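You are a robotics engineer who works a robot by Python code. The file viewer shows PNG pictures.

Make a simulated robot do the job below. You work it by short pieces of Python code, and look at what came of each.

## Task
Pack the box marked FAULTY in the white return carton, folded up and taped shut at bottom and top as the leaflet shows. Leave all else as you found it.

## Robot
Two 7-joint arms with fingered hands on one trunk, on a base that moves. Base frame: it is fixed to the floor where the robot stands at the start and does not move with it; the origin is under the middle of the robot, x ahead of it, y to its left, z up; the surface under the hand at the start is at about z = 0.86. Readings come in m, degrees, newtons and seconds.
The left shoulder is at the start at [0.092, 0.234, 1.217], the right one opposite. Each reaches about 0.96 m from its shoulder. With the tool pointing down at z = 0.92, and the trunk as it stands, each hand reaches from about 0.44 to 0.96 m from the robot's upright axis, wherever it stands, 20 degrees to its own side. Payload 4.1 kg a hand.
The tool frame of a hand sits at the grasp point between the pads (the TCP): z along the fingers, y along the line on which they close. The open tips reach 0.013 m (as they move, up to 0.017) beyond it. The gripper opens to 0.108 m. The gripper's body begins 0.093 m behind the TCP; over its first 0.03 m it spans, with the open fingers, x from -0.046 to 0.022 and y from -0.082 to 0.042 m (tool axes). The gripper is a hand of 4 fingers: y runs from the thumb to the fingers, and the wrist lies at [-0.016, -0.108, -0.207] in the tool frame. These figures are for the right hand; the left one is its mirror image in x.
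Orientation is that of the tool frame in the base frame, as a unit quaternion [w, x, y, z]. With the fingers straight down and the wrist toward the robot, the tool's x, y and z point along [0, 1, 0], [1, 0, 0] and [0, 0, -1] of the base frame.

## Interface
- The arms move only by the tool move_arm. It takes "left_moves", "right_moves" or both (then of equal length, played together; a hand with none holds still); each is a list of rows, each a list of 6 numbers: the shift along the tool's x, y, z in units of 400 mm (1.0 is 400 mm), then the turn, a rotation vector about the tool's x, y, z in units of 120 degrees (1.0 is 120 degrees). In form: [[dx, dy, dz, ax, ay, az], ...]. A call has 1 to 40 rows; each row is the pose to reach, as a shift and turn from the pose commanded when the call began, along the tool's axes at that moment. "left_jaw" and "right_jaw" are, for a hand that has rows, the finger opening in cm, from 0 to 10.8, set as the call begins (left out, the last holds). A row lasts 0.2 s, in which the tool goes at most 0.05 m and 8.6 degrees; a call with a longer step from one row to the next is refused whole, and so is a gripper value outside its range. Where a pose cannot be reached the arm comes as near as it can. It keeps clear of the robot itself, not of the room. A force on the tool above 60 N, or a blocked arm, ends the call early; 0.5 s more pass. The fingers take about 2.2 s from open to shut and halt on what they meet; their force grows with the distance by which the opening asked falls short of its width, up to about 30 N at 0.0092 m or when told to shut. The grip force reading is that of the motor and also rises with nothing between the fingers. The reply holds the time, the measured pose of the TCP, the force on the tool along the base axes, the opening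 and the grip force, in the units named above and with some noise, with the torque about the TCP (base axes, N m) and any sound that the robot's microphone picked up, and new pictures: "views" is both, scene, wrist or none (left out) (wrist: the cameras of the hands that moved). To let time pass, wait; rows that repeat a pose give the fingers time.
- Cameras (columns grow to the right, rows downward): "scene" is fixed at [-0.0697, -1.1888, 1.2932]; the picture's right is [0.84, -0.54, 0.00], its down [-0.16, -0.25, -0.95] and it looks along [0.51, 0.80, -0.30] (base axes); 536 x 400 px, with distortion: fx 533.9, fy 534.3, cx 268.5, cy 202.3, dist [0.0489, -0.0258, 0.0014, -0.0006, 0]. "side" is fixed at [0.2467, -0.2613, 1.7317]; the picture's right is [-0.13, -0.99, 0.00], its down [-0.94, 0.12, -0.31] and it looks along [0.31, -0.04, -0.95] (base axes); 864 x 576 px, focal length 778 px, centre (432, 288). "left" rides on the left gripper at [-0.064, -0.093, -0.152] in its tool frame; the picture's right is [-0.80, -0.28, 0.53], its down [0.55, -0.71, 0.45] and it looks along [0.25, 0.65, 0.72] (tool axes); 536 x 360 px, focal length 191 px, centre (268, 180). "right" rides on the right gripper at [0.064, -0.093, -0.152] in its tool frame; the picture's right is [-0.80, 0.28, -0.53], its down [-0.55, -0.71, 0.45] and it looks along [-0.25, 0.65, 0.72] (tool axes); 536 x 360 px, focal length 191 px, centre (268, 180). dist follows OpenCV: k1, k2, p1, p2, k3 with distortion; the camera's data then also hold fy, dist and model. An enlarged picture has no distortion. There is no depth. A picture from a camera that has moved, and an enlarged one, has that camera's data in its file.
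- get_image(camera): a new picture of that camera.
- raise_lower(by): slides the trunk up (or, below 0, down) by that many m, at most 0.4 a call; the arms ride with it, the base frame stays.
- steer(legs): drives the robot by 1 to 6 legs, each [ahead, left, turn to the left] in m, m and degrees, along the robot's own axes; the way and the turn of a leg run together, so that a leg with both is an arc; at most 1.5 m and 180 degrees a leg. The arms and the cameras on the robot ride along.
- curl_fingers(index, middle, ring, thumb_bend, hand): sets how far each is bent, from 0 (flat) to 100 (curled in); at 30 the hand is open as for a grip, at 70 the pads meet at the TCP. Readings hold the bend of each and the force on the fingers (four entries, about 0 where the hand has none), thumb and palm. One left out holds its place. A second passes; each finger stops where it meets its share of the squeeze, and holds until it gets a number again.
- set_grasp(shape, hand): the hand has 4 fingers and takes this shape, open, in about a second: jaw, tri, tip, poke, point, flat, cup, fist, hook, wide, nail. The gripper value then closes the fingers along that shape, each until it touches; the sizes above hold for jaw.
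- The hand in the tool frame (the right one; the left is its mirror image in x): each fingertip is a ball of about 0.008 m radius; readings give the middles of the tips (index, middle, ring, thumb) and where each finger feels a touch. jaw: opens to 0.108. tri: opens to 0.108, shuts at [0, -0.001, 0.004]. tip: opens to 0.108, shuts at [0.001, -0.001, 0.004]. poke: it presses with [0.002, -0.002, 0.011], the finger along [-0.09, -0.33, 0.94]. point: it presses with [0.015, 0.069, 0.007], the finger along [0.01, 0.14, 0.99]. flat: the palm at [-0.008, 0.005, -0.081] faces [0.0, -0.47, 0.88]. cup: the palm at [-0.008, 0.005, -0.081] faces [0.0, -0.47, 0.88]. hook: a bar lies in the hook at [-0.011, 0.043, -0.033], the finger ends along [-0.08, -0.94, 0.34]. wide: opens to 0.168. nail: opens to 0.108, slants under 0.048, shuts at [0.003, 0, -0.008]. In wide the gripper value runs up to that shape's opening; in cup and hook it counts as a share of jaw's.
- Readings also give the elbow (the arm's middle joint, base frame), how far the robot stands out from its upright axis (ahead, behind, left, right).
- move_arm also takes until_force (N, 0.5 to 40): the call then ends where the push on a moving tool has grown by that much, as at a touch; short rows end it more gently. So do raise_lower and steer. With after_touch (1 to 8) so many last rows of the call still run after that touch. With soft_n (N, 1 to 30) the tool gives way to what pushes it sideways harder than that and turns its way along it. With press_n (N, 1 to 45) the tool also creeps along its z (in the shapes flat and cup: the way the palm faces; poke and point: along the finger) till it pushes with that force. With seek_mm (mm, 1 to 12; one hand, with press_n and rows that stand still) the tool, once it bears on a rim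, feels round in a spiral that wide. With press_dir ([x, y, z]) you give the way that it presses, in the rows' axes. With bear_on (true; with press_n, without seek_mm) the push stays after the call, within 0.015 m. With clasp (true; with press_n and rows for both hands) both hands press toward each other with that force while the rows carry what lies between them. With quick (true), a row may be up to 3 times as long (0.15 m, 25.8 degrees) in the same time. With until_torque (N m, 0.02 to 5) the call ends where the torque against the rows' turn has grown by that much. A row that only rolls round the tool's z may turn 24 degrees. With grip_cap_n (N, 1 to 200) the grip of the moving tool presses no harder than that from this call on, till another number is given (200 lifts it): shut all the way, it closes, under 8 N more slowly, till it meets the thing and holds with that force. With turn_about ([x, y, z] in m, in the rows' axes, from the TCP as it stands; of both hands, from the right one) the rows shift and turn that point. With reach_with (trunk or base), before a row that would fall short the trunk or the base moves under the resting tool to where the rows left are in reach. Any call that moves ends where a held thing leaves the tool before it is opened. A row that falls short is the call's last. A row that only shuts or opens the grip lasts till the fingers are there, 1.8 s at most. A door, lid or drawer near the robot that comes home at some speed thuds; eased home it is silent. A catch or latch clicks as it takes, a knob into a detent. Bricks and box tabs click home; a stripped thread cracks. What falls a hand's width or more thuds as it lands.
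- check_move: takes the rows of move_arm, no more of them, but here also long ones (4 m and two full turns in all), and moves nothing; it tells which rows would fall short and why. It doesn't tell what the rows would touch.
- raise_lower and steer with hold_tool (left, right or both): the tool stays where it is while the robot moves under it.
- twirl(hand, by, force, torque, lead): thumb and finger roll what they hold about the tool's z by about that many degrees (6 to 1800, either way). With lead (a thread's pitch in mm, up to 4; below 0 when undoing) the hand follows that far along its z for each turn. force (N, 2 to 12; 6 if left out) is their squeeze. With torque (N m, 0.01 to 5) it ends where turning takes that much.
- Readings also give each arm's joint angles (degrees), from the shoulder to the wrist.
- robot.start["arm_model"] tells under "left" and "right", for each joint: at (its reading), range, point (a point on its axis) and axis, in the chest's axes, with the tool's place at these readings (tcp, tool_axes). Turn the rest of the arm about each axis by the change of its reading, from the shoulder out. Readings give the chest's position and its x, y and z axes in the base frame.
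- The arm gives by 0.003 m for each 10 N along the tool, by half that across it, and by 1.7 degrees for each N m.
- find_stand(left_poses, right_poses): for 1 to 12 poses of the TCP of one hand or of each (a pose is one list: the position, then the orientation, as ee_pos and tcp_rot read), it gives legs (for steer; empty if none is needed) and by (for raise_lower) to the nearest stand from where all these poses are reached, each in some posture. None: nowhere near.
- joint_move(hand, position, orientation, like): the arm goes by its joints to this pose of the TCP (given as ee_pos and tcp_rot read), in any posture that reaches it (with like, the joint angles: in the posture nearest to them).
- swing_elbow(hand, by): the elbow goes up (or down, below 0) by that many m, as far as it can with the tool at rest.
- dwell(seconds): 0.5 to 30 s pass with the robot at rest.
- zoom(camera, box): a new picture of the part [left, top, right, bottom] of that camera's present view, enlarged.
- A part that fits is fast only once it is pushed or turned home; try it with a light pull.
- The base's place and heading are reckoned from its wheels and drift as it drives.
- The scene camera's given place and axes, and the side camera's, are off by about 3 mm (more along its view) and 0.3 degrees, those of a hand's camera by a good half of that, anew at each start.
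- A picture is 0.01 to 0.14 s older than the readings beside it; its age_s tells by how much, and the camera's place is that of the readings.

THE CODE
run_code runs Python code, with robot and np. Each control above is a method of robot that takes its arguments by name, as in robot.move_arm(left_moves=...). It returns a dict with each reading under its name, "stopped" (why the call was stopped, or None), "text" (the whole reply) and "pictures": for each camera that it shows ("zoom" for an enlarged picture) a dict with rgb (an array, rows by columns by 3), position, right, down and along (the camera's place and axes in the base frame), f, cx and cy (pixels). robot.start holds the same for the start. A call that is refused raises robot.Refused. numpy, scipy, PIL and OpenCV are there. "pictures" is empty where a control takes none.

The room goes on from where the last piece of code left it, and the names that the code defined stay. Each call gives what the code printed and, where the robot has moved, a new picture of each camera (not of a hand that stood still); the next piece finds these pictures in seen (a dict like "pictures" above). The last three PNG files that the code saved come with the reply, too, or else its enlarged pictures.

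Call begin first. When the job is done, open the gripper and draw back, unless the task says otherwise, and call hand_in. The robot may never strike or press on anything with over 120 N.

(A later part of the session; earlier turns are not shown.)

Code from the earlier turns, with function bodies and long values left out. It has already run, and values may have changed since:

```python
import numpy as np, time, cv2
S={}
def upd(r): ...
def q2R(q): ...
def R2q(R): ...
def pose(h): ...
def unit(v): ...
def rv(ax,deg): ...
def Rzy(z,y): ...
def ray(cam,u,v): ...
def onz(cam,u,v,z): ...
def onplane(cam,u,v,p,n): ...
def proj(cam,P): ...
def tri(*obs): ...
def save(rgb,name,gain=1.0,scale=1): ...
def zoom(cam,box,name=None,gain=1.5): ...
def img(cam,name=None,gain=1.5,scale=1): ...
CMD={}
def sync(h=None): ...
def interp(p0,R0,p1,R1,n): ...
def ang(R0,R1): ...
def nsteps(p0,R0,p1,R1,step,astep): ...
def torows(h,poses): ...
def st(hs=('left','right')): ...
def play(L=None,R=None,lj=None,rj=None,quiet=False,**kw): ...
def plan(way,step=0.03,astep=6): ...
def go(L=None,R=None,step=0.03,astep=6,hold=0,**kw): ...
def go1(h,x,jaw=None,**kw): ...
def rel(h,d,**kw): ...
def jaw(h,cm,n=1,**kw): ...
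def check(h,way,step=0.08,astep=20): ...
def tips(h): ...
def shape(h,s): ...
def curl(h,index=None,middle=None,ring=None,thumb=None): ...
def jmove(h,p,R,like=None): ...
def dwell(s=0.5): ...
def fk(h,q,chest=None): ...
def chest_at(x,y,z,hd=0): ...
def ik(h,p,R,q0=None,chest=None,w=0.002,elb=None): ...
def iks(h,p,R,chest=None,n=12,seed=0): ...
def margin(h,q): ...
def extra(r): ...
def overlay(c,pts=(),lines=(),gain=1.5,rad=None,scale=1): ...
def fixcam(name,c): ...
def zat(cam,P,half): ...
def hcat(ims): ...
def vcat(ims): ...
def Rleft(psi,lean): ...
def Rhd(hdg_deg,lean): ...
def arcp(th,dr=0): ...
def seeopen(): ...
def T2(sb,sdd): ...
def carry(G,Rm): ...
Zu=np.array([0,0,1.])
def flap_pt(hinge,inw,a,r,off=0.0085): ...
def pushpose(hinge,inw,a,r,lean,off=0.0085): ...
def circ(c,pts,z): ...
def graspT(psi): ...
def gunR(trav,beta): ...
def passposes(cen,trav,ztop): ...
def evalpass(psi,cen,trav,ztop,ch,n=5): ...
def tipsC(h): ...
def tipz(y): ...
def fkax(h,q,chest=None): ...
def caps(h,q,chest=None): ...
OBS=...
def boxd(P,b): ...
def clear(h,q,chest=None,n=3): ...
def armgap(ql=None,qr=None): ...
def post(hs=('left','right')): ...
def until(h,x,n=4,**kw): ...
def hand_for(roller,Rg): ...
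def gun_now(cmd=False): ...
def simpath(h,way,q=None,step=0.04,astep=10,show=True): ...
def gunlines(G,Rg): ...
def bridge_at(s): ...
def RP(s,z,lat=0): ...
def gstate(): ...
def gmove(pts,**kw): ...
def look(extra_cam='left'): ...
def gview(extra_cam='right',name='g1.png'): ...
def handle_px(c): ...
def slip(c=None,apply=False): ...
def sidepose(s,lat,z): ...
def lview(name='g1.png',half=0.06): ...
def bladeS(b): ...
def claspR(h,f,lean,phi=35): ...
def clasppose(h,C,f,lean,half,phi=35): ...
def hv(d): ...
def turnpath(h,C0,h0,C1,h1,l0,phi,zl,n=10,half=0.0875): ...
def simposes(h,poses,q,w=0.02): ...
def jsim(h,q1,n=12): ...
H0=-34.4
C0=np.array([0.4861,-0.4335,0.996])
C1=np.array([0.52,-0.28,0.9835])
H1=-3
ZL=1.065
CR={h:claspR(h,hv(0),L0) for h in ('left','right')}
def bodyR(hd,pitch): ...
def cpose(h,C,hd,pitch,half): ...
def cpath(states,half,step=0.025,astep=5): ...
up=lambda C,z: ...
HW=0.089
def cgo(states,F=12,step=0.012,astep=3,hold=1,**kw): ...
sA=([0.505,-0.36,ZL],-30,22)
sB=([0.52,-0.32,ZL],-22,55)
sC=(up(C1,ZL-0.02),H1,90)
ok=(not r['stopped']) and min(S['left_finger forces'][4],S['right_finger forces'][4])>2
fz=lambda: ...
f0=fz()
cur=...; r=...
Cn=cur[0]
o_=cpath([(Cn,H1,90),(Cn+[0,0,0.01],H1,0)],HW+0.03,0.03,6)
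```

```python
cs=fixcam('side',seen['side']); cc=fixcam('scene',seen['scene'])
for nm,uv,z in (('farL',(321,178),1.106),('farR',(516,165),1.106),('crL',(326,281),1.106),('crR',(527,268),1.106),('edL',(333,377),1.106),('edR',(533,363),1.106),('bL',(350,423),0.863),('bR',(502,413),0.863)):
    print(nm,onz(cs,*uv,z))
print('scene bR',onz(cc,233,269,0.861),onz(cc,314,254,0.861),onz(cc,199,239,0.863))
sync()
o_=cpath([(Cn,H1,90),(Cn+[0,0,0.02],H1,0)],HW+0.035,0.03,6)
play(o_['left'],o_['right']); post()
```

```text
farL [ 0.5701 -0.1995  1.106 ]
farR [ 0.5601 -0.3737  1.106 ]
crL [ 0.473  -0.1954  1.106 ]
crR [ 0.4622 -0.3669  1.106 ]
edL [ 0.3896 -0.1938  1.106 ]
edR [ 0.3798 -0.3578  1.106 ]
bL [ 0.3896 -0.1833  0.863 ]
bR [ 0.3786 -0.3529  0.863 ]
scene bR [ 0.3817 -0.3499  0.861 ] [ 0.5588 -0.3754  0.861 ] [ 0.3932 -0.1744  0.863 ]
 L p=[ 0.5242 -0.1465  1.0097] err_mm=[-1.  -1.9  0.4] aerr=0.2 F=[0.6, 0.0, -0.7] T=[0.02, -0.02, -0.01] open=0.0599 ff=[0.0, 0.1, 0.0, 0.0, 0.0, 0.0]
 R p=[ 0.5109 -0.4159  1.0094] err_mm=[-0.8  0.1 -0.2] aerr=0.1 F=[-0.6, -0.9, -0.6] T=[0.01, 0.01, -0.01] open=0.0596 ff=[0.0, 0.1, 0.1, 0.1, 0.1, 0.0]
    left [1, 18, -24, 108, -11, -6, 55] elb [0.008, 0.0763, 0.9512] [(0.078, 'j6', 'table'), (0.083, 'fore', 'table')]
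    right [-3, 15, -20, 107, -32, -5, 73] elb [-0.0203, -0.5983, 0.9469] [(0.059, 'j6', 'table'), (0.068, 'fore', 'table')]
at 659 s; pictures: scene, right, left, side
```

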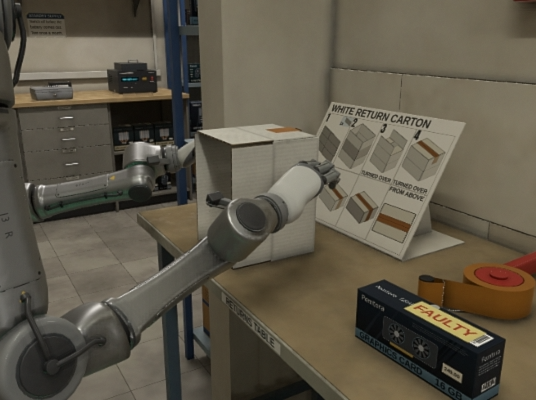

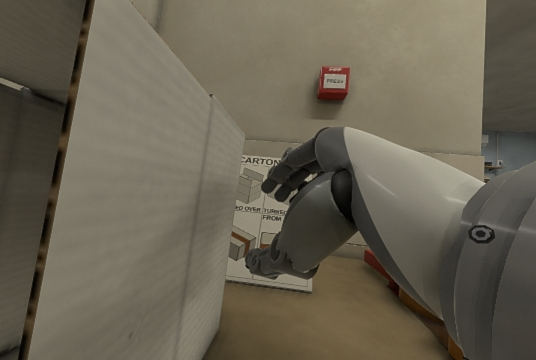

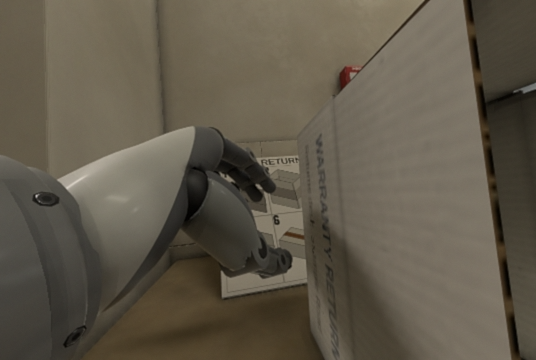

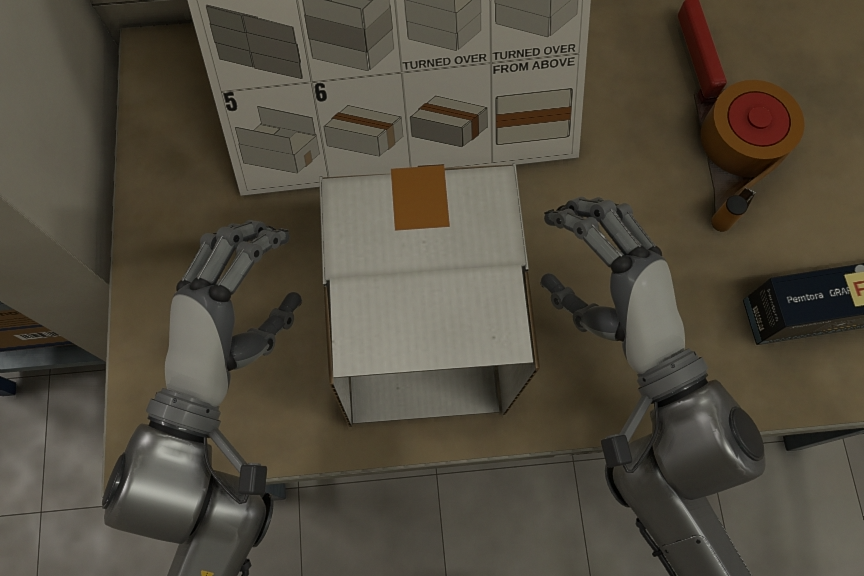

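```python
C2=np.array([0.513,-0.280,0.992]); H2=-3.3
C3=np.array([0.492,-0.378,0.922]); H3=-34.4
go(L=cpose('left',C2+[0,0,0.01],H2,0,HW+0.012),R=cpose('right',C2+[0,0,0.01],H2,0,HW+0.012),step=0.01,quiet=True)
go(L=cpose('left',C2,H2,0,HW+0.008),R=cpose('right',C2,H2,0,HW+0.008),step=0.005,hold=2); post()
s2=[(C2,H2,0),(up(C2,1.03),H2,0),(up(C2,1.03),H2,60),([0.505,-0.32,1.0],-18,90),(up(C3,0.97),H3,90),(C3,H3,90)]
o_=cpath(s2,HW,0.03,6); print(len(o_['left']))
r=robot.check_move(left_moves=torows('left',o_['left']),right_moves=torows('right',o_['right'])); print(r['text'])
for h in o_:
    Q,cl,em=simposes(h,o_[h],np.array(S[h+'_joint angles'])); print(h,cl,em); print(np.round(Q[::3]).astype(int))
```

```text
L p=[ 0.5162 -0.1721  0.9921] err_mm=[-1.1 -0.5 -0.7] aerr=0.4 F=[0.4, -0.6, 0.8] T=[-0.03, -0.02, -0.04] open=0.0599 ff=[0.0, 0.0, 0.0, 0.0, 0.0, 0.0]
 R p=[ 0.5052 -0.3875  0.9933] err_mm=[-0.3  1.5  0.2] aerr=0.3 F=[0.4, 0.4, 0.0] T=[0.02, -0.02, 0.01] open=0.0596 ff=[0.1, 0.0, 0.1, 0.0, 0.0, 0.0]
    left [0, 13, -25, 106, -13, -5, 53] elb [-0.0005, 0.048, 0.9425] [(0.069, 'j6', 'table'), (0.073, 'fore', 'table')]
    right [-4, 9, -20, 105, -35, -2, 69] elb [-0.026, -0.5571, 0.9385] [(0.049, 'j6', 'table'), (0.057, 'fore', 'table')]
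23
every row is in reach
left fingertips at the last pose, as now bent (base frame): [[0.573, -0.318, 0.902], [0.574, -0.301, 0.895], [0.578, -0.284, 0.89], [0.521, -0.282, 0.945]]
right fingertips at the last pose, as now bent (base frame): [[0.463, -0.475, 0.9], [0.448, -0.483, 0.892], [0.435, -0.493, 0.888], [0.411, -0.44, 0.943]]
left (0.076, 'j6', 'table') 2.0242892532198094e-06
[[  1  14 -26 107 -17  -7  57]
 [  9  27 -35 114 -18 -27  77]
 [ 23  42 -47 120  -1 -47  90]
 [ 34  46 -48 122  25 -59  90]
 [ 46  49 -54 116  50 -63  89]
 [ 62  47 -66 102  77 -60  78]
 [ 71  36 -72  83  95 -66  61]
 [ 71  23 -73  65  97 -69  44]]
right (0.058, 'j6', 'table') 6.304485927150381e-06
[[ -3  12 -22 107 -38  -6  75]
 [  6  28 -34 116 -28 -31  86]
 [ 19  42 -45 123  -7 -51  94]
 [ 28  46 -45 126  20 -64  93]
 [ 38  51 -48 124  41 -69  99]
 [ 43  56 -53 122  56 -69 108]
 [ 39  59 -50 123  62 -70 117]
 [ 22  53 -38 126  49 -77 121]]
at 661 s; pictures: scene, right, left, side
```

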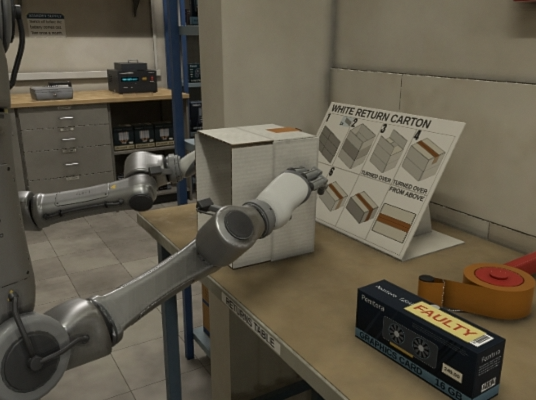

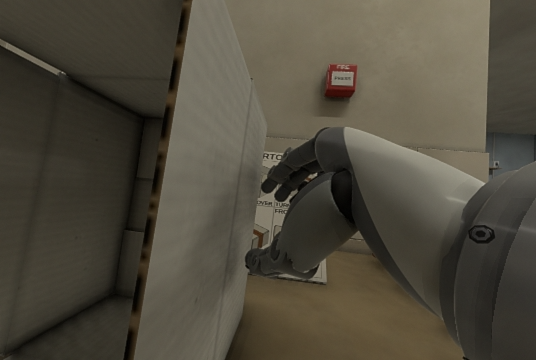

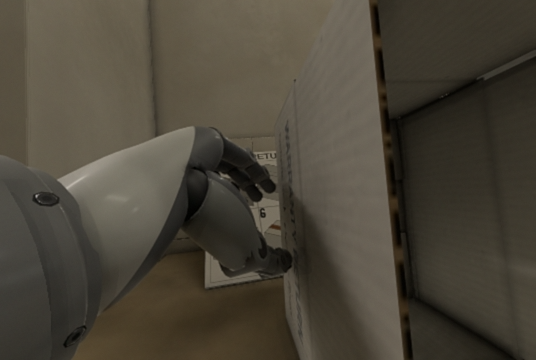

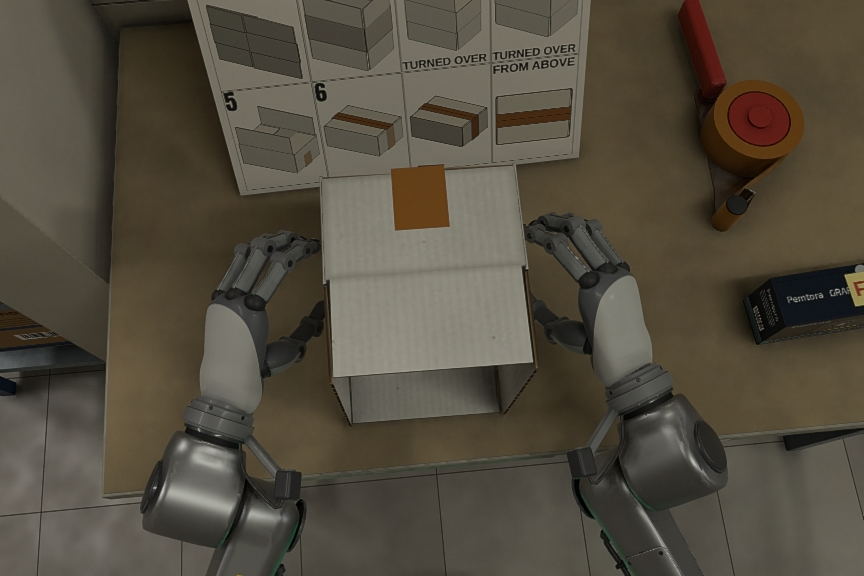

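```python
go(L=cpose('left',C2,H2,0,HW),R=cpose('right',C2,H2,0,HW),step=0.002,hold=2)
cgo([(C2,H2,0),(C2,H2,0)],hold=8)
r=cgo([(C2,H2,0),(C2+[0,0,0.02],H2,0)],step=0.005,hold=2)
```

```text
L p=[ 0.5167 -0.1785  0.9937] err_mm=[-0.2  1.1  0.9] aerr=0.3 F=[-0.7, 4.6, 0.4] T=[0.23, 0.07, -0.11] open=0.0599 ff=[0.0, 0.0, 0.0, 0.0, 4.9, 0.0]
 R p=[ 0.5055 -0.382   0.9923] err_mm=[-0.5 -1.  -0.8] aerr=0.5 F=[1.1, -4.0, -0.3] T=[0.04, -0.03, -0.08] open=0.06 ff=[2.8, 0.0, 0.0, 0.0, 1.3, 0.0]
 L p=[ 0.5167 -0.1791  0.9931] err_mm=[-0.2  0.5  0.3] aerr=0.8 F=[-1.1, 11.8, 1.3] T=[0.44, 0.0, -0.27] open=0.0599 ff=[0.2, 0.1, 0.0, 0.1, 11.8, 0.1]
 R p=[ 0.5068 -0.3804  0.9933] err_mm=[0.8 0.6 0.2] aerr=0.8 F=[0.4, -11.6, 1.0] T=[-0.05, 0.03, -0.05] open=0.06 ff=[5.7, 0.0, 0.0, 0.0, 6.2, 0.1]
 L p=[ 0.5172 -0.1791  1.0116] err_mm=[ 0.3  0.5 -1.2] aerr=0.8 F=[0.1, 12.9, -2.5] T=[0.48, -0.02, -0.22] open=0.0532 ff=[0.0, 0.0, 0.0, 0.0, 12.4, 0.1]
 R p=[ 0.5053 -0.3816  1.0128] err_mm=[-0.7 -0.6 -0.3] aerr=0.8 F=[1.2, -13.5, 1.6] T=[-0.05, -0.01, -0.08] open=0.06 ff=[5.7, 0.0, 0.1, 0.0, 6.7, 0.0]
at 667 s; pictures: scene, right, left, side
```

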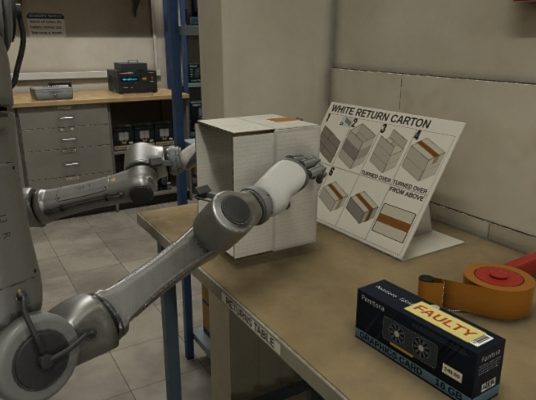

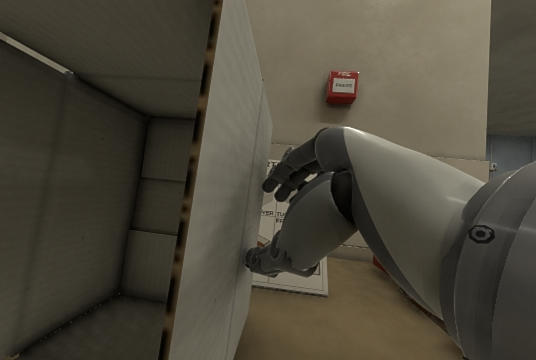

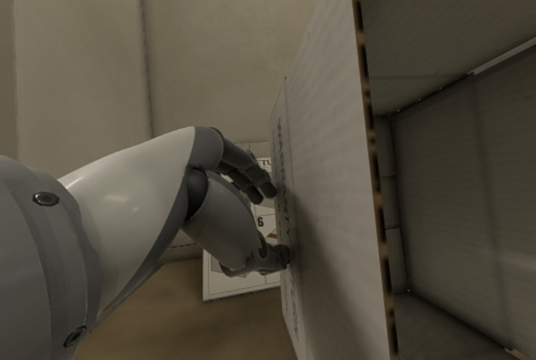

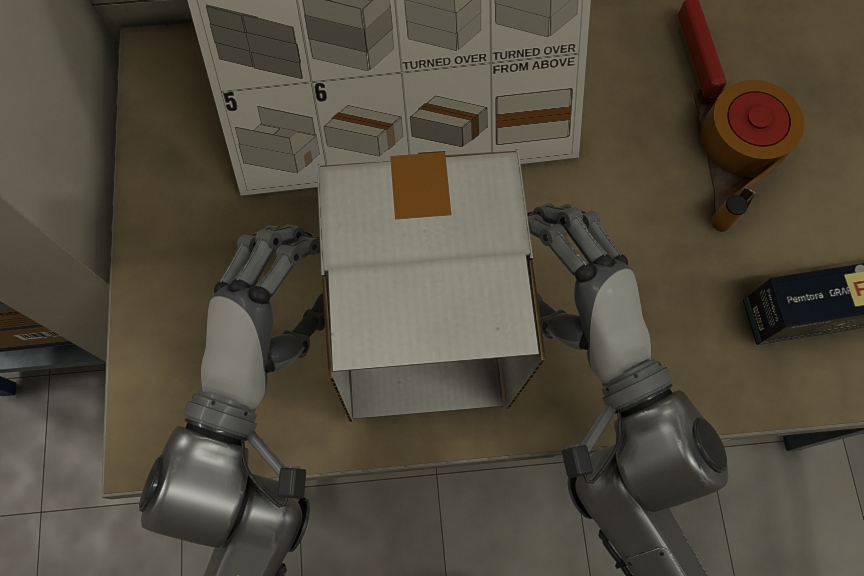

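```python
print(S['left_fingertips'],S['left_bend'])
Cs=C2+[0,0,0.02]
old={h:cpose(h,Cs,H2,0,HW) for h in ('left','right')}
CR['left']=(rv([1,0,0],2.5)@CR['left'][0],CR['left'][1])
new={h:cpose(h,Cs,H2,0,HW) for h in ('left','right')}
CMD.update(old)
r=go(L=new['left'],R=new['right'],astep=0.5,hold=3,press_n=12,clasp=True)
print(S['left_fingertips'],S['left_bend'])
```

```text
[[-0.0081, 0.0313, 0.0041], [0.0099, 0.0346, 0.0033], [0.0281, 0.038, 0.0001], [0.003, -0.0347, 0.002]] [53.0, 51.0, 48.0, 49.0]
 L p=[ 0.5174 -0.1801  1.0141] err_mm=[0. 0. 0.] aerr=0.0 F=[1.8, 11.3, 0.7] T=[-0.16, 0.07, 0.23] open=0.0615 ff=[8.8, 0.1, 0.0, 0.0, 3.2, 0.0]
 R p=[ 0.5052 -0.3816  1.0118] err_mm=[0. 0. 0.] aerr=0.0 F=[-1.0, -12.1, -1.3] T=[-0.07, -0.04, -0.06] open=0.0599 ff=[6.5, 0.0, 0.0, 0.0, 5.5, 0.1]
[[-0.008, 0.0402, 0.0057], [0.01, 0.0378, 0.0036], [0.0281, 0.038, 0.0001], [0.0042, -0.0382, 0.0029]] [46.0, 48.0, 48.0, 48.0]
at 669 s; pictures: scene, left, side
```

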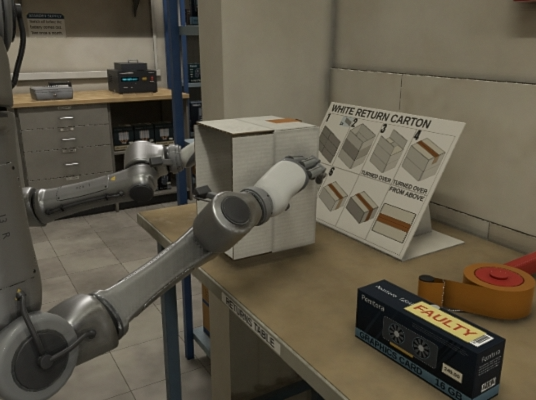

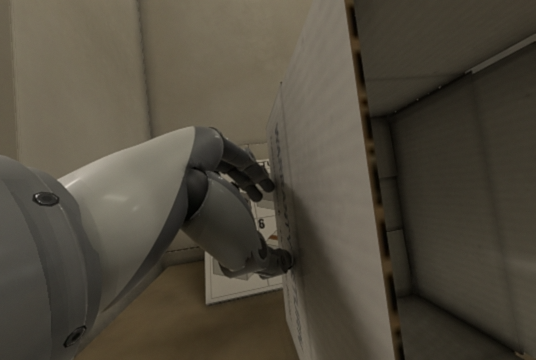

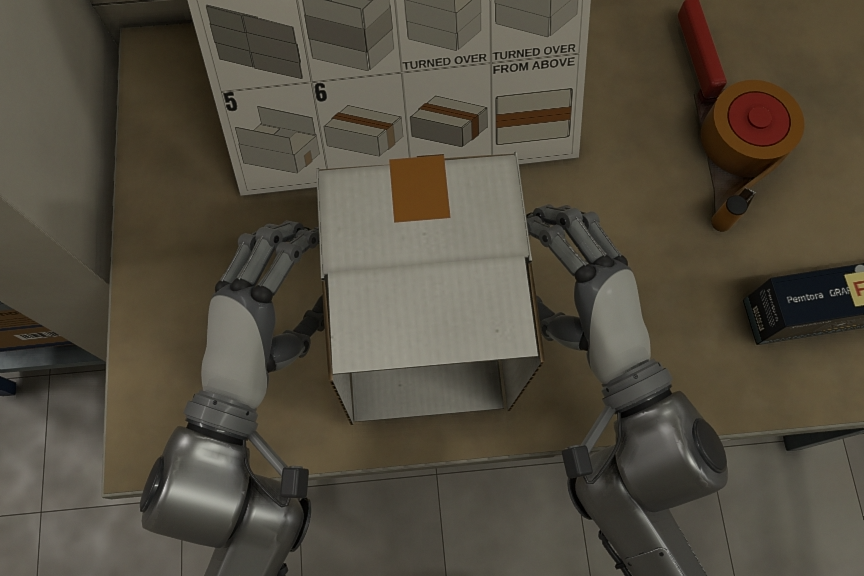

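```python
C3=np.array([0.490,-0.395,0.922])
sA=(up(C2,1.03),H2,0); sB=(up(C2,1.03),H2,60); sC=([0.505,-0.32,1.0],-18,90); sD=(up(C3,0.955),H3,90)
r=cgo([(Cs,H2,0),sA,sB],step=0.008,astep=2.5); post()
good=lambda r:(not r['stopped']) and min(S[h+'_finger forces'][4]+S[h+'_finger forces'][0] for h in ('left','right'))>6
if good(r): r=cgo([sB,sC,sD],step=0.008,astep=2.5,hold=2); post()
```

```text
L p=[ 0.5206 -0.1784  1.0331] err_mm=[1.6 1.3 0.8] aerr=1.2 F=[3.9, 10.6, -1.3] T=[0.15, -0.02, 0.48] open=0.0596 ff=[11.0, 0.1, 0.0, 0.0, 0.0, 0.0]
 R p=[ 0.507  -0.3805  1.0317] err_mm=[-0.5  0.6  0.1] aerr=0.3 F=[-4.3, -10.5, 0.4] T=[-0.06, -0.03, 0.14] open=0.0601 ff=[4.6, 0.0, 0.1, 0.0, 6.3, 0.0]
    left [31, 30, -29, 119, 37, -83, 72] elb [0.1973, 0.1306, 1.0469] [(0.16, 'elbow', 'table'), (0.18, 'wrist', 'pillar')]
    right [27, 35, -31, 124, 33, -82, 81] elb [0.1755, -0.6935, 1.0457] [(0.145, 'fore', 'box'), (0.159, 'elbow', 'table')]
 L p=[ 0.5509 -0.3164  0.9579] err_mm=[ 3.1 -3.5  1. ] aerr=1.1 F=[6.6, 10.7, -0.4] T=[0.09, -0.16, 0.09] open=0.0597 ff=[7.9, 0.0, 0.0, 0.0, 3.8, 0.1]
 R p=[ 0.4327 -0.4793  0.9545] err_mm=[-1.  -0.2 -1.7] aerr=0.4 F=[-7.5, -9.3, -0.2] T=[-0.06, 0.13, 0.04] open=0.0591 ff=[6.7, 0.0, 0.0, 0.0, 5.3, 0.0]
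    left [59, 11, -40, 64, 67, -90, 41] elb [0.3283, -0.038, 1.1472] [(0.123, 'wrist', 'leaflet'), (0.185, 'cam', 'leaflet')]
    right [13, 36, -18, 127, 43, -96, 106] elb [0.0874, -0.7157, 1.0157] [(0.14, 'wrist', 'box'), (0.162, 'fore', 'box')]
at 681 s; pictures: scene, right, left, side
```

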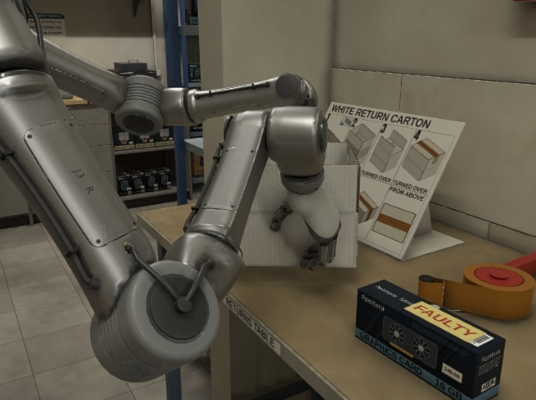

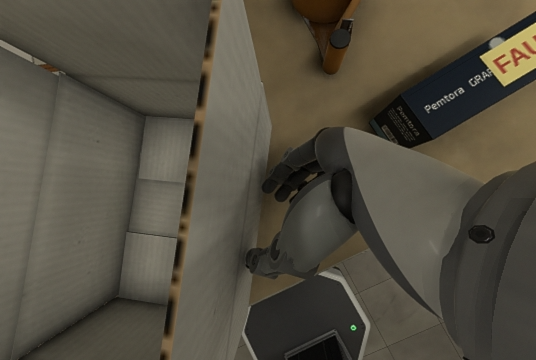

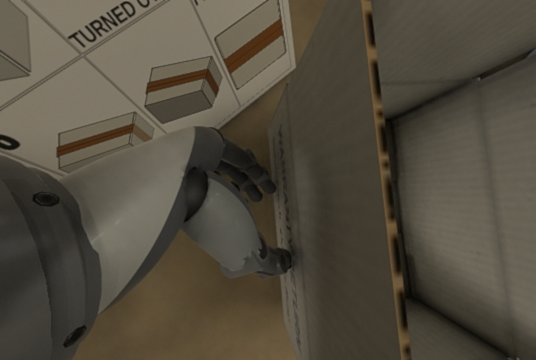

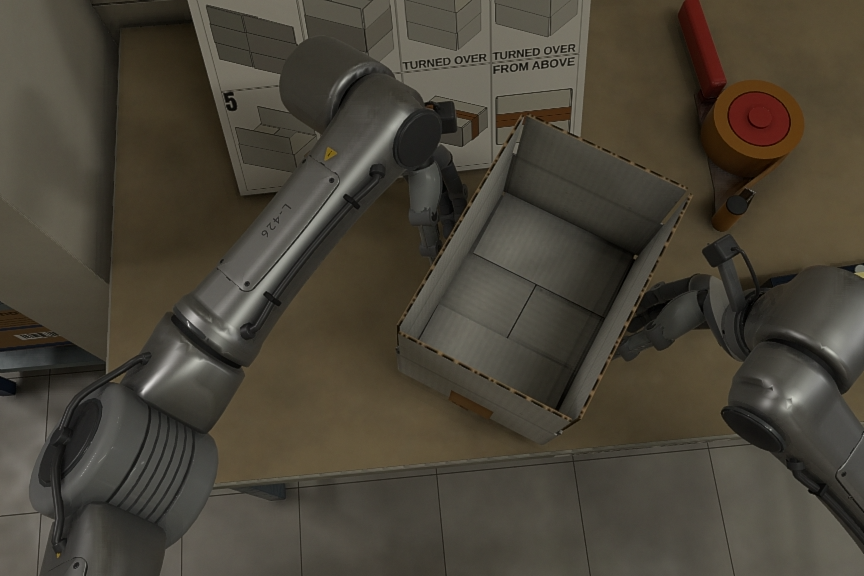

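```python
for h,sg in (('left',1),('right',-1)):
    p,R=cpose(h,C3-[0,0,0.008],H3,90,HW+0.012)
    K=np.array([p+R@np.array([sg*x,y,z]) for x,y,z in ((0.04,0.055,-0.02),(0.045,0.065,-0.05),(0.05,0.045,-0.10),(0.037,0.047,0.008))])
    print(h,K.round(3).tolist(),{k:round(float(boxd(K,b).min()),3) for k,b in OBS.items()})
cur=(up(C3,0.926),H3,90); r=cgo([sD,cur],step=0.004,hold=3)
f0=fz(); print('f0',f0)
for i in range(10):
    if fz()>0.8: break
    nx=(cur[0]-[0,0,0.0015],H3,90); r=cgo([cur,nx],hold=3); cur=nx; print(round(cur[0][2],4),round(fz(),2))
```

```text
left [[0.612, -0.282, 0.88], [0.641, -0.275, 0.892], [0.663, -0.254, 0.936], [0.586, -0.287, 0.867]] {'table': 0.007, 'pillar': 0.354, 'leaflet': 0.05, 'box': 0.365, 'gun': 0.348}
right [[0.425, -0.55, 0.879], [0.428, -0.579, 0.891], [0.415, -0.607, 0.936], [0.422, -0.524, 0.866]] {'table': 0.006, 'pillar': 0.649, 'leaflet': 0.257, 'box': 0.023, 'gun': 0.143}
 L p=[ 0.5507 -0.3155  0.9291] err_mm=[ 2.9 -2.6  1.2] aerr=0.6 F=[6.0, 8.8, -1.3] T=[0.15, -0.06, 0.1] open=0.0599 ff=[7.4, 0.0, 0.1, 0.0, 3.3, 0.0]
 R p=[ 0.4303 -0.4776  0.9257] err_mm=[-3.4  1.5 -1.5] aerr=0.5 F=[-6.5, -9.4, -1.4] T=[-0.14, 0.03, -0.08] open=0.0598 ff=[7.2, 0.1, 0.1, 0.0, 3.5, 0.0]
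f0 -1.1
 L p=[ 0.5521 -0.3152  0.9273] err_mm=[ 4.3 -2.3  0.9] aerr=0.7 F=[7.1, 9.8, 0.0] T=[0.15, -0.05, 0.1] open=0.0598 ff=[8.2, 0.0, 0.0, 0.0, 3.9, 0.0]
 R p=[ 0.4304 -0.4791  0.9241] err_mm=[-3.3  0.  -1.6] aerr=0.7 F=[-6.8, -9.2, -0.1] T=[-0.16, 0.08, -0.12] open=0.0604 ff=[8.3, 0.0, 0.0, 0.0, 3.6, 0.0]
0.9245 -1.35
 L p=[ 0.5509 -0.3165  0.925 ] err_mm=[ 3.1 -3.6  0.1] aerr=0.7 F=[6.5, 8.7, 0.3] T=[0.07, -0.14, 0.11] open=0.0599 ff=[7.9, 0.0, 0.1, 0.0, 3.7, 0.1]
 R p=[ 0.4312 -0.4782  0.9242] err_mm=[-2.5  0.9 -0. ] aerr=0.6 F=[-6.8, -9.9, -0.6] T=[-0.07, 0.18, -0.15] open=0.0608 ff=[8.2, 0.1, 0.0, 0.1, 3.1, 0.1]
0.923 -0.96
 L p=[ 0.5503 -0.3156  0.9258] err_mm=[ 2.5 -2.7  2.4] aerr=0.6 F=[6.6, 9.4, -0.4] T=[0.17, 0.03, 0.04] open=0.0603 ff=[7.1, 0.0, 0.0, 0.1, 5.0, 0.0]
 R p=[ 0.431  -0.4794  0.9214] err_mm=[-2.7 -0.3 -1.3] aerr=0.7 F=[-7.1, -9.1, 0.8] T=[-0.08, 0.11, -0.1] open=0.0604 ff=[7.8, 0.1, 0.1, 0.0, 4.3, 0.0]
0.9215 0.37
 L p=[ 0.5509 -0.3156  0.9232] err_mm=[ 3.1 -2.7  1.3] aerr=0.8 F=[6.7, 9.2, -0.1] T=[0.29, -0.05, 0.15] open=0.0602 ff=[8.5, 0.0, 0.0, 0.0, 2.5, 0.0]
 R p=[ 0.432  -0.4793  0.9205] err_mm=[-1.7 -0.2 -0.7] aerr=0.7 F=[-7.5, -9.6, 1.2] T=[-0.14, 0.12, -0.11] open=0.0608 ff=[8.2, 0.0, 0.1, 0.0, 3.4, 0.1]
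0.92 0.5
 L p=[ 0.552  -0.3154  0.9218] err_mm=[ 4.2 -2.5  1.4] aerr=0.6 F=[7.7, 9.7, -0.4] T=[0.15, -0.04, 0.04] open=0.0608 ff=[6.7, 0.0, 0.0, 0.1, 5.1, 0.0]
 R p=[ 0.4313 -0.4773  0.9199] err_mm=[-2.4  1.8  0.2] aerr=0.3 F=[-7.8, -10.0, -0.8] T=[-0.02, 0.02, 0.14] open=0.0563 ff=[5.3, 0.1, 0.0, 0.0, 7.0, 0.1]
0.9185 0.16
 L p=[ 0.5517 -0.315   0.9214] err_mm=[ 3.9 -2.1  2.5] aerr=0.4 F=[7.7, 9.2, -0.6] T=[0.1, 0.09, -0.12] open=0.0611 ff=[4.9, 0.0, 0.0, 0.0, 7.3, 0.0]
 R p=[ 0.433  -0.4778  0.9186] err_mm=[-0.7  1.3  0.4] aerr=0.3 F=[-7.2, -8.8, 1.1] T=[0.05, 0.01, 0.2] open=0.0574 ff=[3.9, 0.0, 0.0, 0.0, 7.8, 0.0]
0.917 1.74
at 691 s; pictures: scene, right, left, side
```

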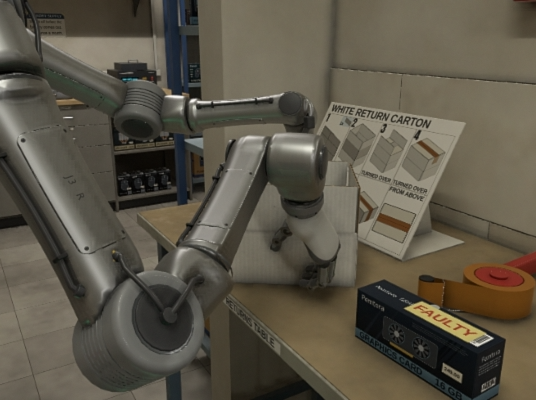

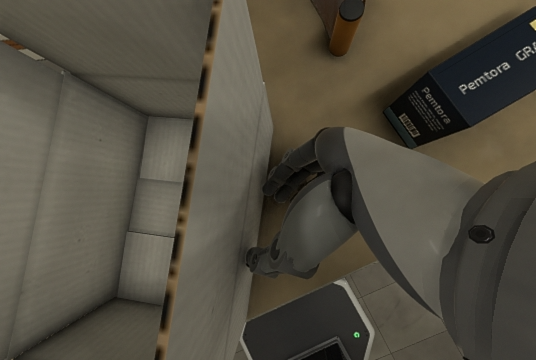

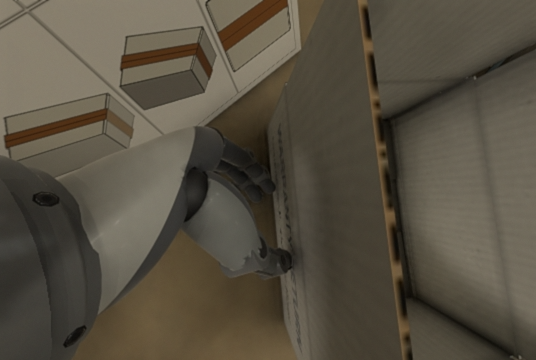

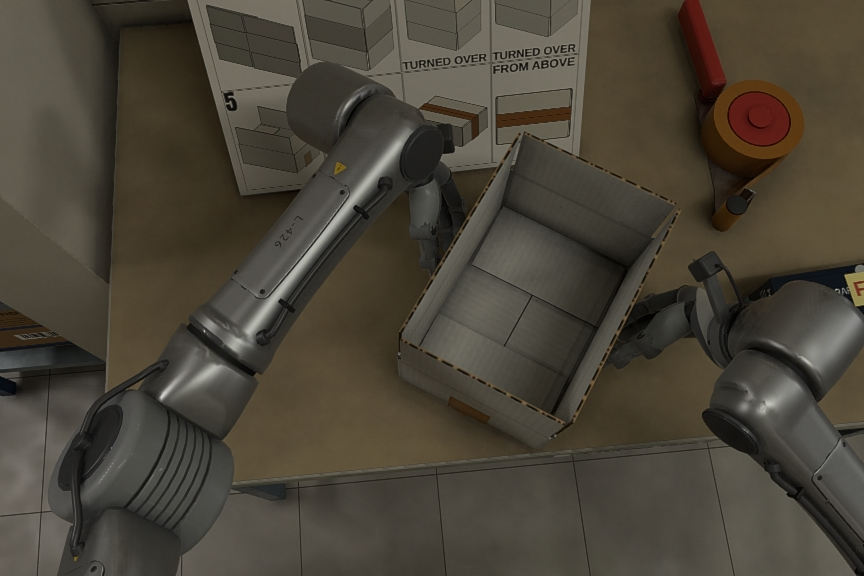

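```python
Cn=cur[0]
go(L=cpose('left',Cn,H3,90,HW+0.011),R=cpose('right',Cn,H3,90,HW+0.011),step=0.0012,hold=1)
sync()
go(L=[cpose('left',Cn+[0,0,0.05],H3,90,HW+0.018),cpose('left',Cn+[-0.02,0.01,0.21],H3,70,HW+0.05)],R=[cpose('right',Cn+[0,0,0.05],H3,90,HW+0.018),cpose('right',Cn+[0,0,0.21],H3,70,HW+0.06)],step=0.02,hold=1); post()
```

```text
L p=[ 0.5539 -0.3098  0.9212] err_mm=[-0.2 -6.   2.3] aerr=0.4 F=[0.1, 0.1, 0.0] T=[0.01, -0.03, 0.03] open=0.0604 ff=[0.0, 0.0, 0.0, 0.0, 0.1, 0.1]
 R p=[ 0.4269 -0.4822  0.9175] err_mm=[-0.6  6.  -0.7] aerr=0.4 F=[0.4, -1.0, 0.4] T=[0.0, 0.01, 0.02] open=0.0599 ff=[0.0, 0.0, 0.0, 0.0, 0.0, 0.1]
  !! right hand out of reach, approached as far as the arm can: row 10 (row 10: joint 4, 6 at its end (1 is at the shoulder); short by 0.005 m and 1.0 degrees)
 L p=[ 0.5554 -0.2677  1.0933] err_mm=[0. 0. 0.] aerr=0.0 F=[0.7, -0.1, 0.2] T=[0.01, -0.01, 0.0] open=0.0604 ff=[0.1, 0.0, 0.0, 0.0, 0.1, 0.0]
 R p=[ 0.4053 -0.521   1.088 ] err_mm=[0. 0. 0.] aerr=0.0 F=[0.2, -0.6, -0.5] T=[0.0, -0.02, 0.04] open=0.0598 ff=[0.0, 0.0, 0.0, 0.0, 0.1, 0.0]
    left [57, 22, -30, 89, 69, -95, 45] elb [0.324, 0.0405, 1.1535] [(0.18, 'fore', 'pillar'), (0.185, 'wrist', 'pillar')]
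    right [16, 34, -5, 144, 41, -115, 103] elb [0.1123, -0.7141, 1.0247] [(0.186, 'elbow', 'table'), (0.206, 'elbow', 'box')]
at 697 s; pictures: scene, right, left, side
```

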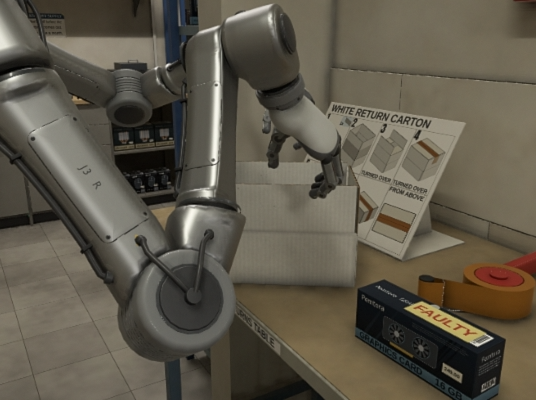

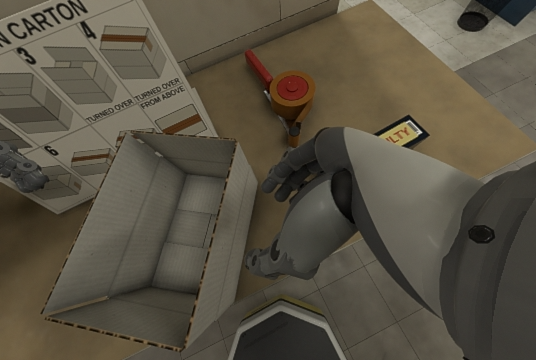

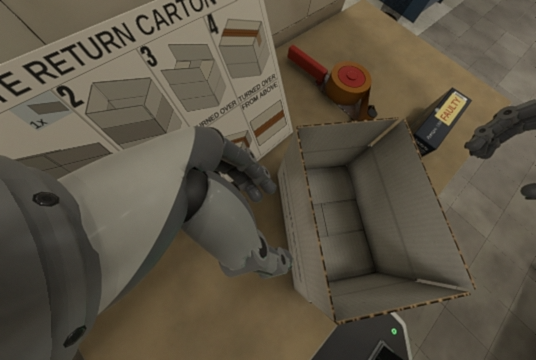

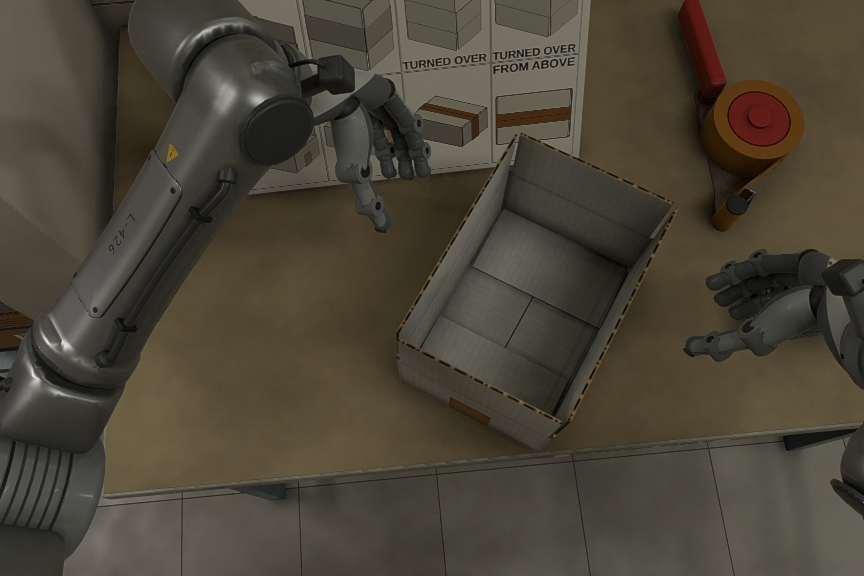

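```python
k1=zat('scene',[0.42,-0.735,0.90],0.14); k2=zat('side',[0.49,-0.39,0.98],0.2); k3=zat('scene',[0.75,-0.3,1.03],0.17)
save(overlay(k1,gain=2.0,scale=2),'a.png'); save(overlay(k2,gain=1.8,scale=1.4),'b.png'); 
k4=zat('left',[0.79,-0.16,1.07],0.14); save(overlay(k4,gain=1.8,scale=2),'c.png')
print(k1['rgb'].shape,k2['rgb'].shape)
```

```text
(396, 536, 3) (576, 864, 3)
at 697 s; pictures: a.png, b.png, c.png
```

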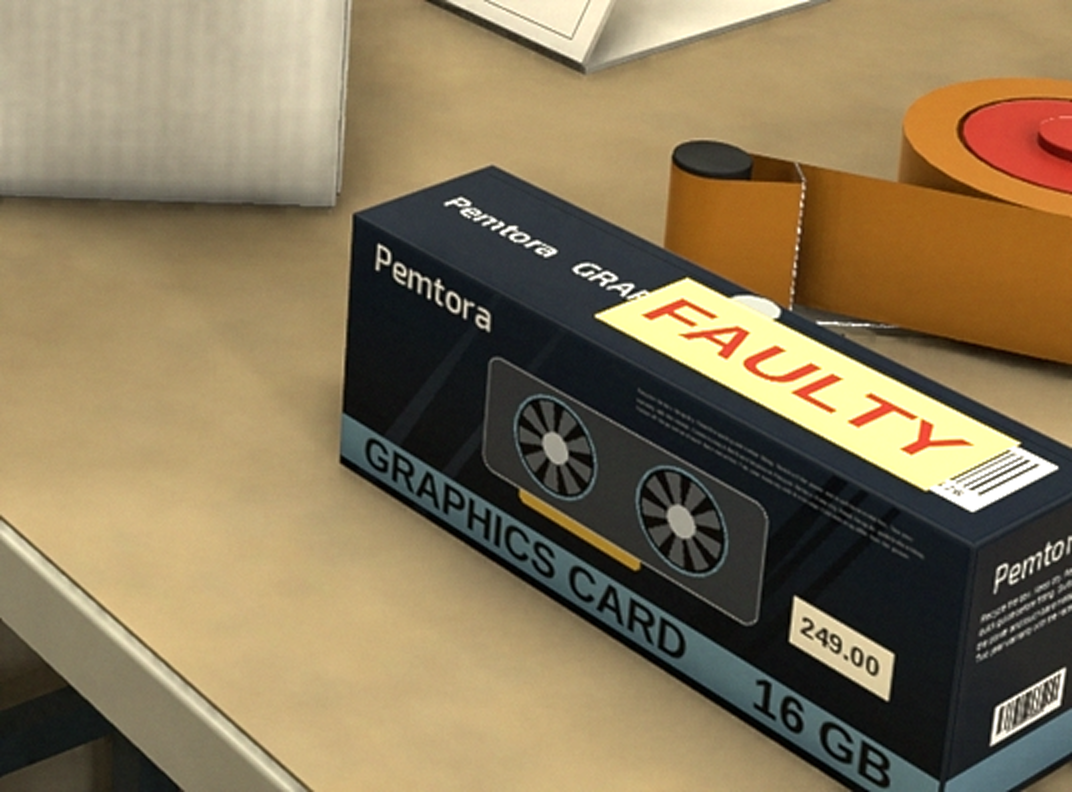

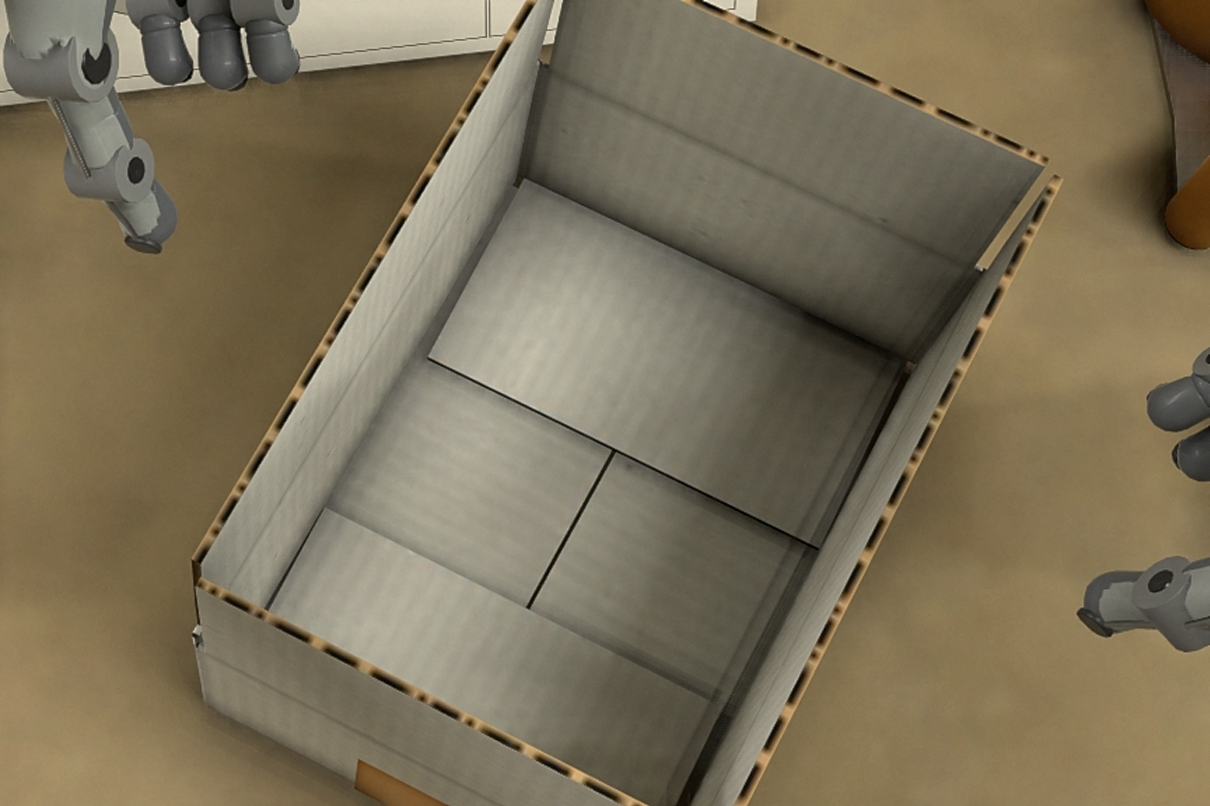

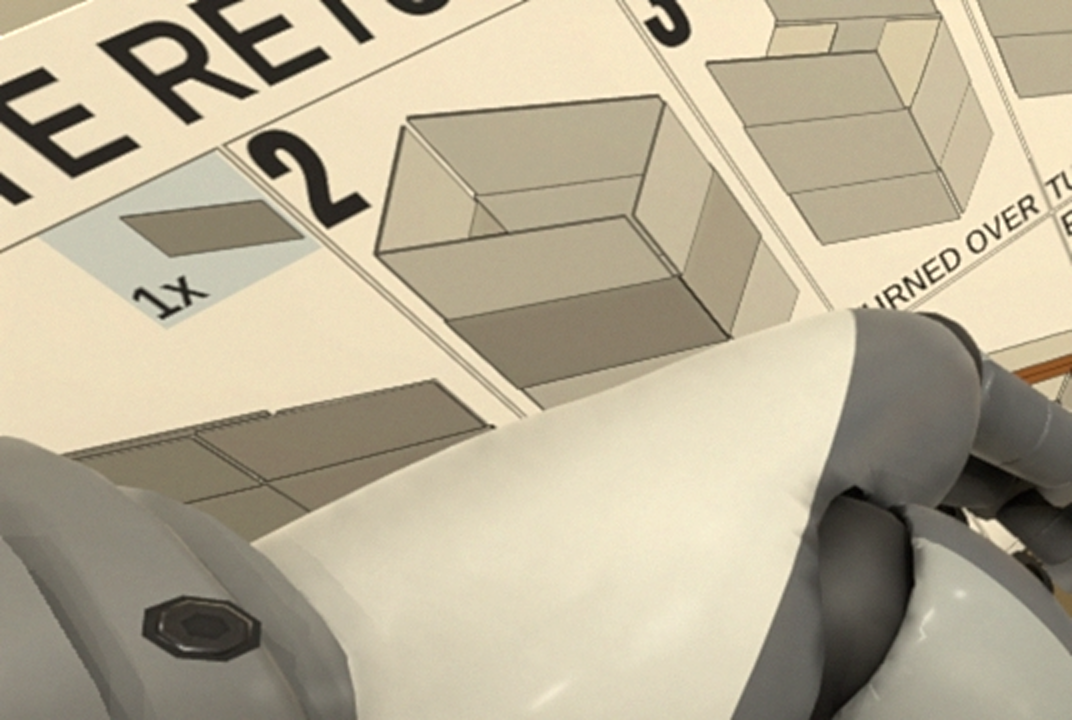

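```python
cc=fixcam('scene',img('scene')); cs=fixcam('side',img('side'))
A=onz(k1,340/2,462/2,0.86); print('near-left bottom',A)
n_=np.array([1,0,0.]); At=onplane(k1,353/2,213/2,A,[0.5,0.85,0]); print('top',At)
H=At[2]
for nm,uv in (('NL',(353,213)),('FL',(492,166)),('NR',(974,546))): print(nm,onz(k1,uv[0]/2,uv[1]/2,H))
print('NR bottom',onz(cc,466,398,0.86),'FR',onz(cc,505,339,H))
# carton rim
rim={'farL':(521,133),'farR':(675,204),'nearR':(566,425),'nearL':(398,338)}
for k,uv in rim.items(): print(k,onz(cs,*uv,1.049))
print('floor',[onz(k2,u/1.4,v/1.4,0.866).round(4) for u,v in ((428,357),(818,548),(614,451),(529,607),(325,508))])
print('scene bottom corner',onz(k1,335/2,206/2,0.86))
```

```text
near-left bottom [ 0.4206 -0.6589  0.86  ]
top [ 0.4204 -0.6588  0.9393]
NL [ 0.4204 -0.6588  0.9393]
FL [ 0.4747 -0.6578  0.9393]
NR [ 0.4268 -0.8584  0.9393]
NR bottom [ 0.4426 -0.8396  0.86  ] FR [ 0.4812 -0.856   0.9393]
farL [ 0.6225 -0.395   1.049 ]
farR [ 0.5274 -0.5287  1.049 ]
nearR [ 0.3333 -0.3862  1.049 ]
nearL [ 0.4304 -0.2497  1.049 ]
floor [array([ 0.5539, -0.3456,  0.866 ]), array([ 0.4598, -0.479 ,  0.866 ]), array([ 0.5073, -0.4099,  0.866 ]), array([ 0.4516, -0.3683,  0.866 ]), array([ 0.4993, -0.2984,  0.866 ])]
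scene bottom corner [ 0.5288 -0.5335  0.86  ]
at 697 s; pictures: none, as the robot has not moved
```

```python
Cc=np.array([0.479,-0.3895,0.0]); t=hv(143.3); o=np.cross(Zu,t); hdg=143.3-90
BX=np.array([0.4508,-0.758,0.8995]); OBS['box']=(BX,rv([0,0,1],1.8),np.array([0.0275,0.1,0.04]))
OBS['carton']=(Cc+[0,0,0.955],rv([0,0,1],143.3),np.array([0.123,0.089,0.095]))
sync()
go(L=([0.44,-0.12,1.14],Rhd(-36,20)),lj=0); post(['left'])
Rp=Rhd(1.8,-7); Pp=np.r_[BX[:2],0.922]+Rp[:,0]*0.004
Rq=Rhd(hdg,-7); Pq=np.r_[Cc[:2],0.929]+Rq[:,0]*0.004
for p,R in ((Pp+[0,0,0.15],Rp),(Pp,Rp),(Pq+[0,0,0.23],Rq),(Pq,Rq)):
    print([(np.round(q).astype(int).tolist(),round(margin('right',q)),clear('right',q,n=1)[0]) for q,pts in sorted(iks('right',p,R,n=10),key=lambda s:-margin('right',s[0]))[:3]])
simpath('right',[([0.45,-0.62,1.10],None),(Pp+[0,0,0.15],Rp)],step=0.05,astep=15)
```

```text
L p=[ 0.441  -0.1205  1.1381] err_mm=[ 1.  -0.5 -1.9] aerr=0.2 F=[-0.3, 0.5, -0.9] T=[0.01, 0.0, 0.02] open=0.0002 ff=[0.0, 0.0, 0.0, 0.0, 0.0, 0.0]
    left [24, 37, -18, 144, 39, -84, 25] elb [0.1589, 0.182, 1.0541] [(0.195, 'elbow', 'table'), (0.226, 'upper', 'table')]
[([95, 6, 112, 99, -61, -85, -91], 29, (0.2, 'elbow', 'carton')), ([12, 79, -12, 119, 64, -69, 34], 25, (0.258, 'cam', 'carton')), ([36, 95, -46, 97, -92, 49, -165], 7, (0.258, 'cam', 'carton'))]
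[([6, 63, -17, 109, 47, -63, 28], 35, (0.118, 'wrist', 'box')), ([40, 87, -76, 110, 44, -32, 60], 34, (0.118, 'wrist', 'box')), ([76, 0, 110, 94, -41, -83, -88], 23, (0.071, 'elbow', 'carton'))]
[([66, 58, -51, 124, 78, -74, 25], 20, (0.241, 'wrist', 'carton')), ([122, 58, -135, 105, -43, 23, 157], 12, (0.241, 'wrist', 'carton')), ([134, -21, 144, 101, -78, -81, -103], 2, (0.241, 'wrist', 'carton'))]
[([42, 46, -57, 115, 52, -64, 16], 29, (0.011, 'wrist', 'carton')), ([26, 22, -12, 96, -136, 89, 153], 19, (0.011, 'wrist', 'carton')), ([94, 48, -134, 108, 13, -12, 90], 13, (0.011, 'wrist', 'carton'))]
0 [15, 58, -11, 141, 53, -93, 113] 0.0 [ 0.08 -0.82  1.13] (0.221, 'wrist', 'carton')
1 [14, 67, -12, 136, 58, -83, 111] 0.0 [ 0.07 -0.85  1.18] (0.236, 'cam', 'carton')
2 [13, 72, -11, 132, 62, -77, 108] 0.0 [ 0.06 -0.86  1.21] (0.248, 'cam', 'carton')
3 [14, 77, -13, 128, 64, -73, 94] 0.0 [ 0.05 -0.87  1.24] (0.247, 'cam', 'carton')
4 [14, 80, -15, 126, 66, -69, 79] 0.0 [ 0.05 -0.88  1.26] (0.247, 'cam', 'carton')
5 [15, 83, -18, 123, 66, -66, 65] 0.0 [ 0.05 -0.88  1.28] (0.248, 'cam', 'carton')
6 [15, 85, -20, 121, 67, -63, 52] 0.0 [ 0.05 -0.88  1.29] (0.251, 'cam', 'carton')
7 [15, 87, -21, 119, 67, -61, 38] 0.0 [ 0.04 -0.88  1.3 ] (0.258, 'cam', 'carton')
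worst (0.221, 'wrist', 'carton') margin 3
at 699 s; pictures: scene, left, side
```

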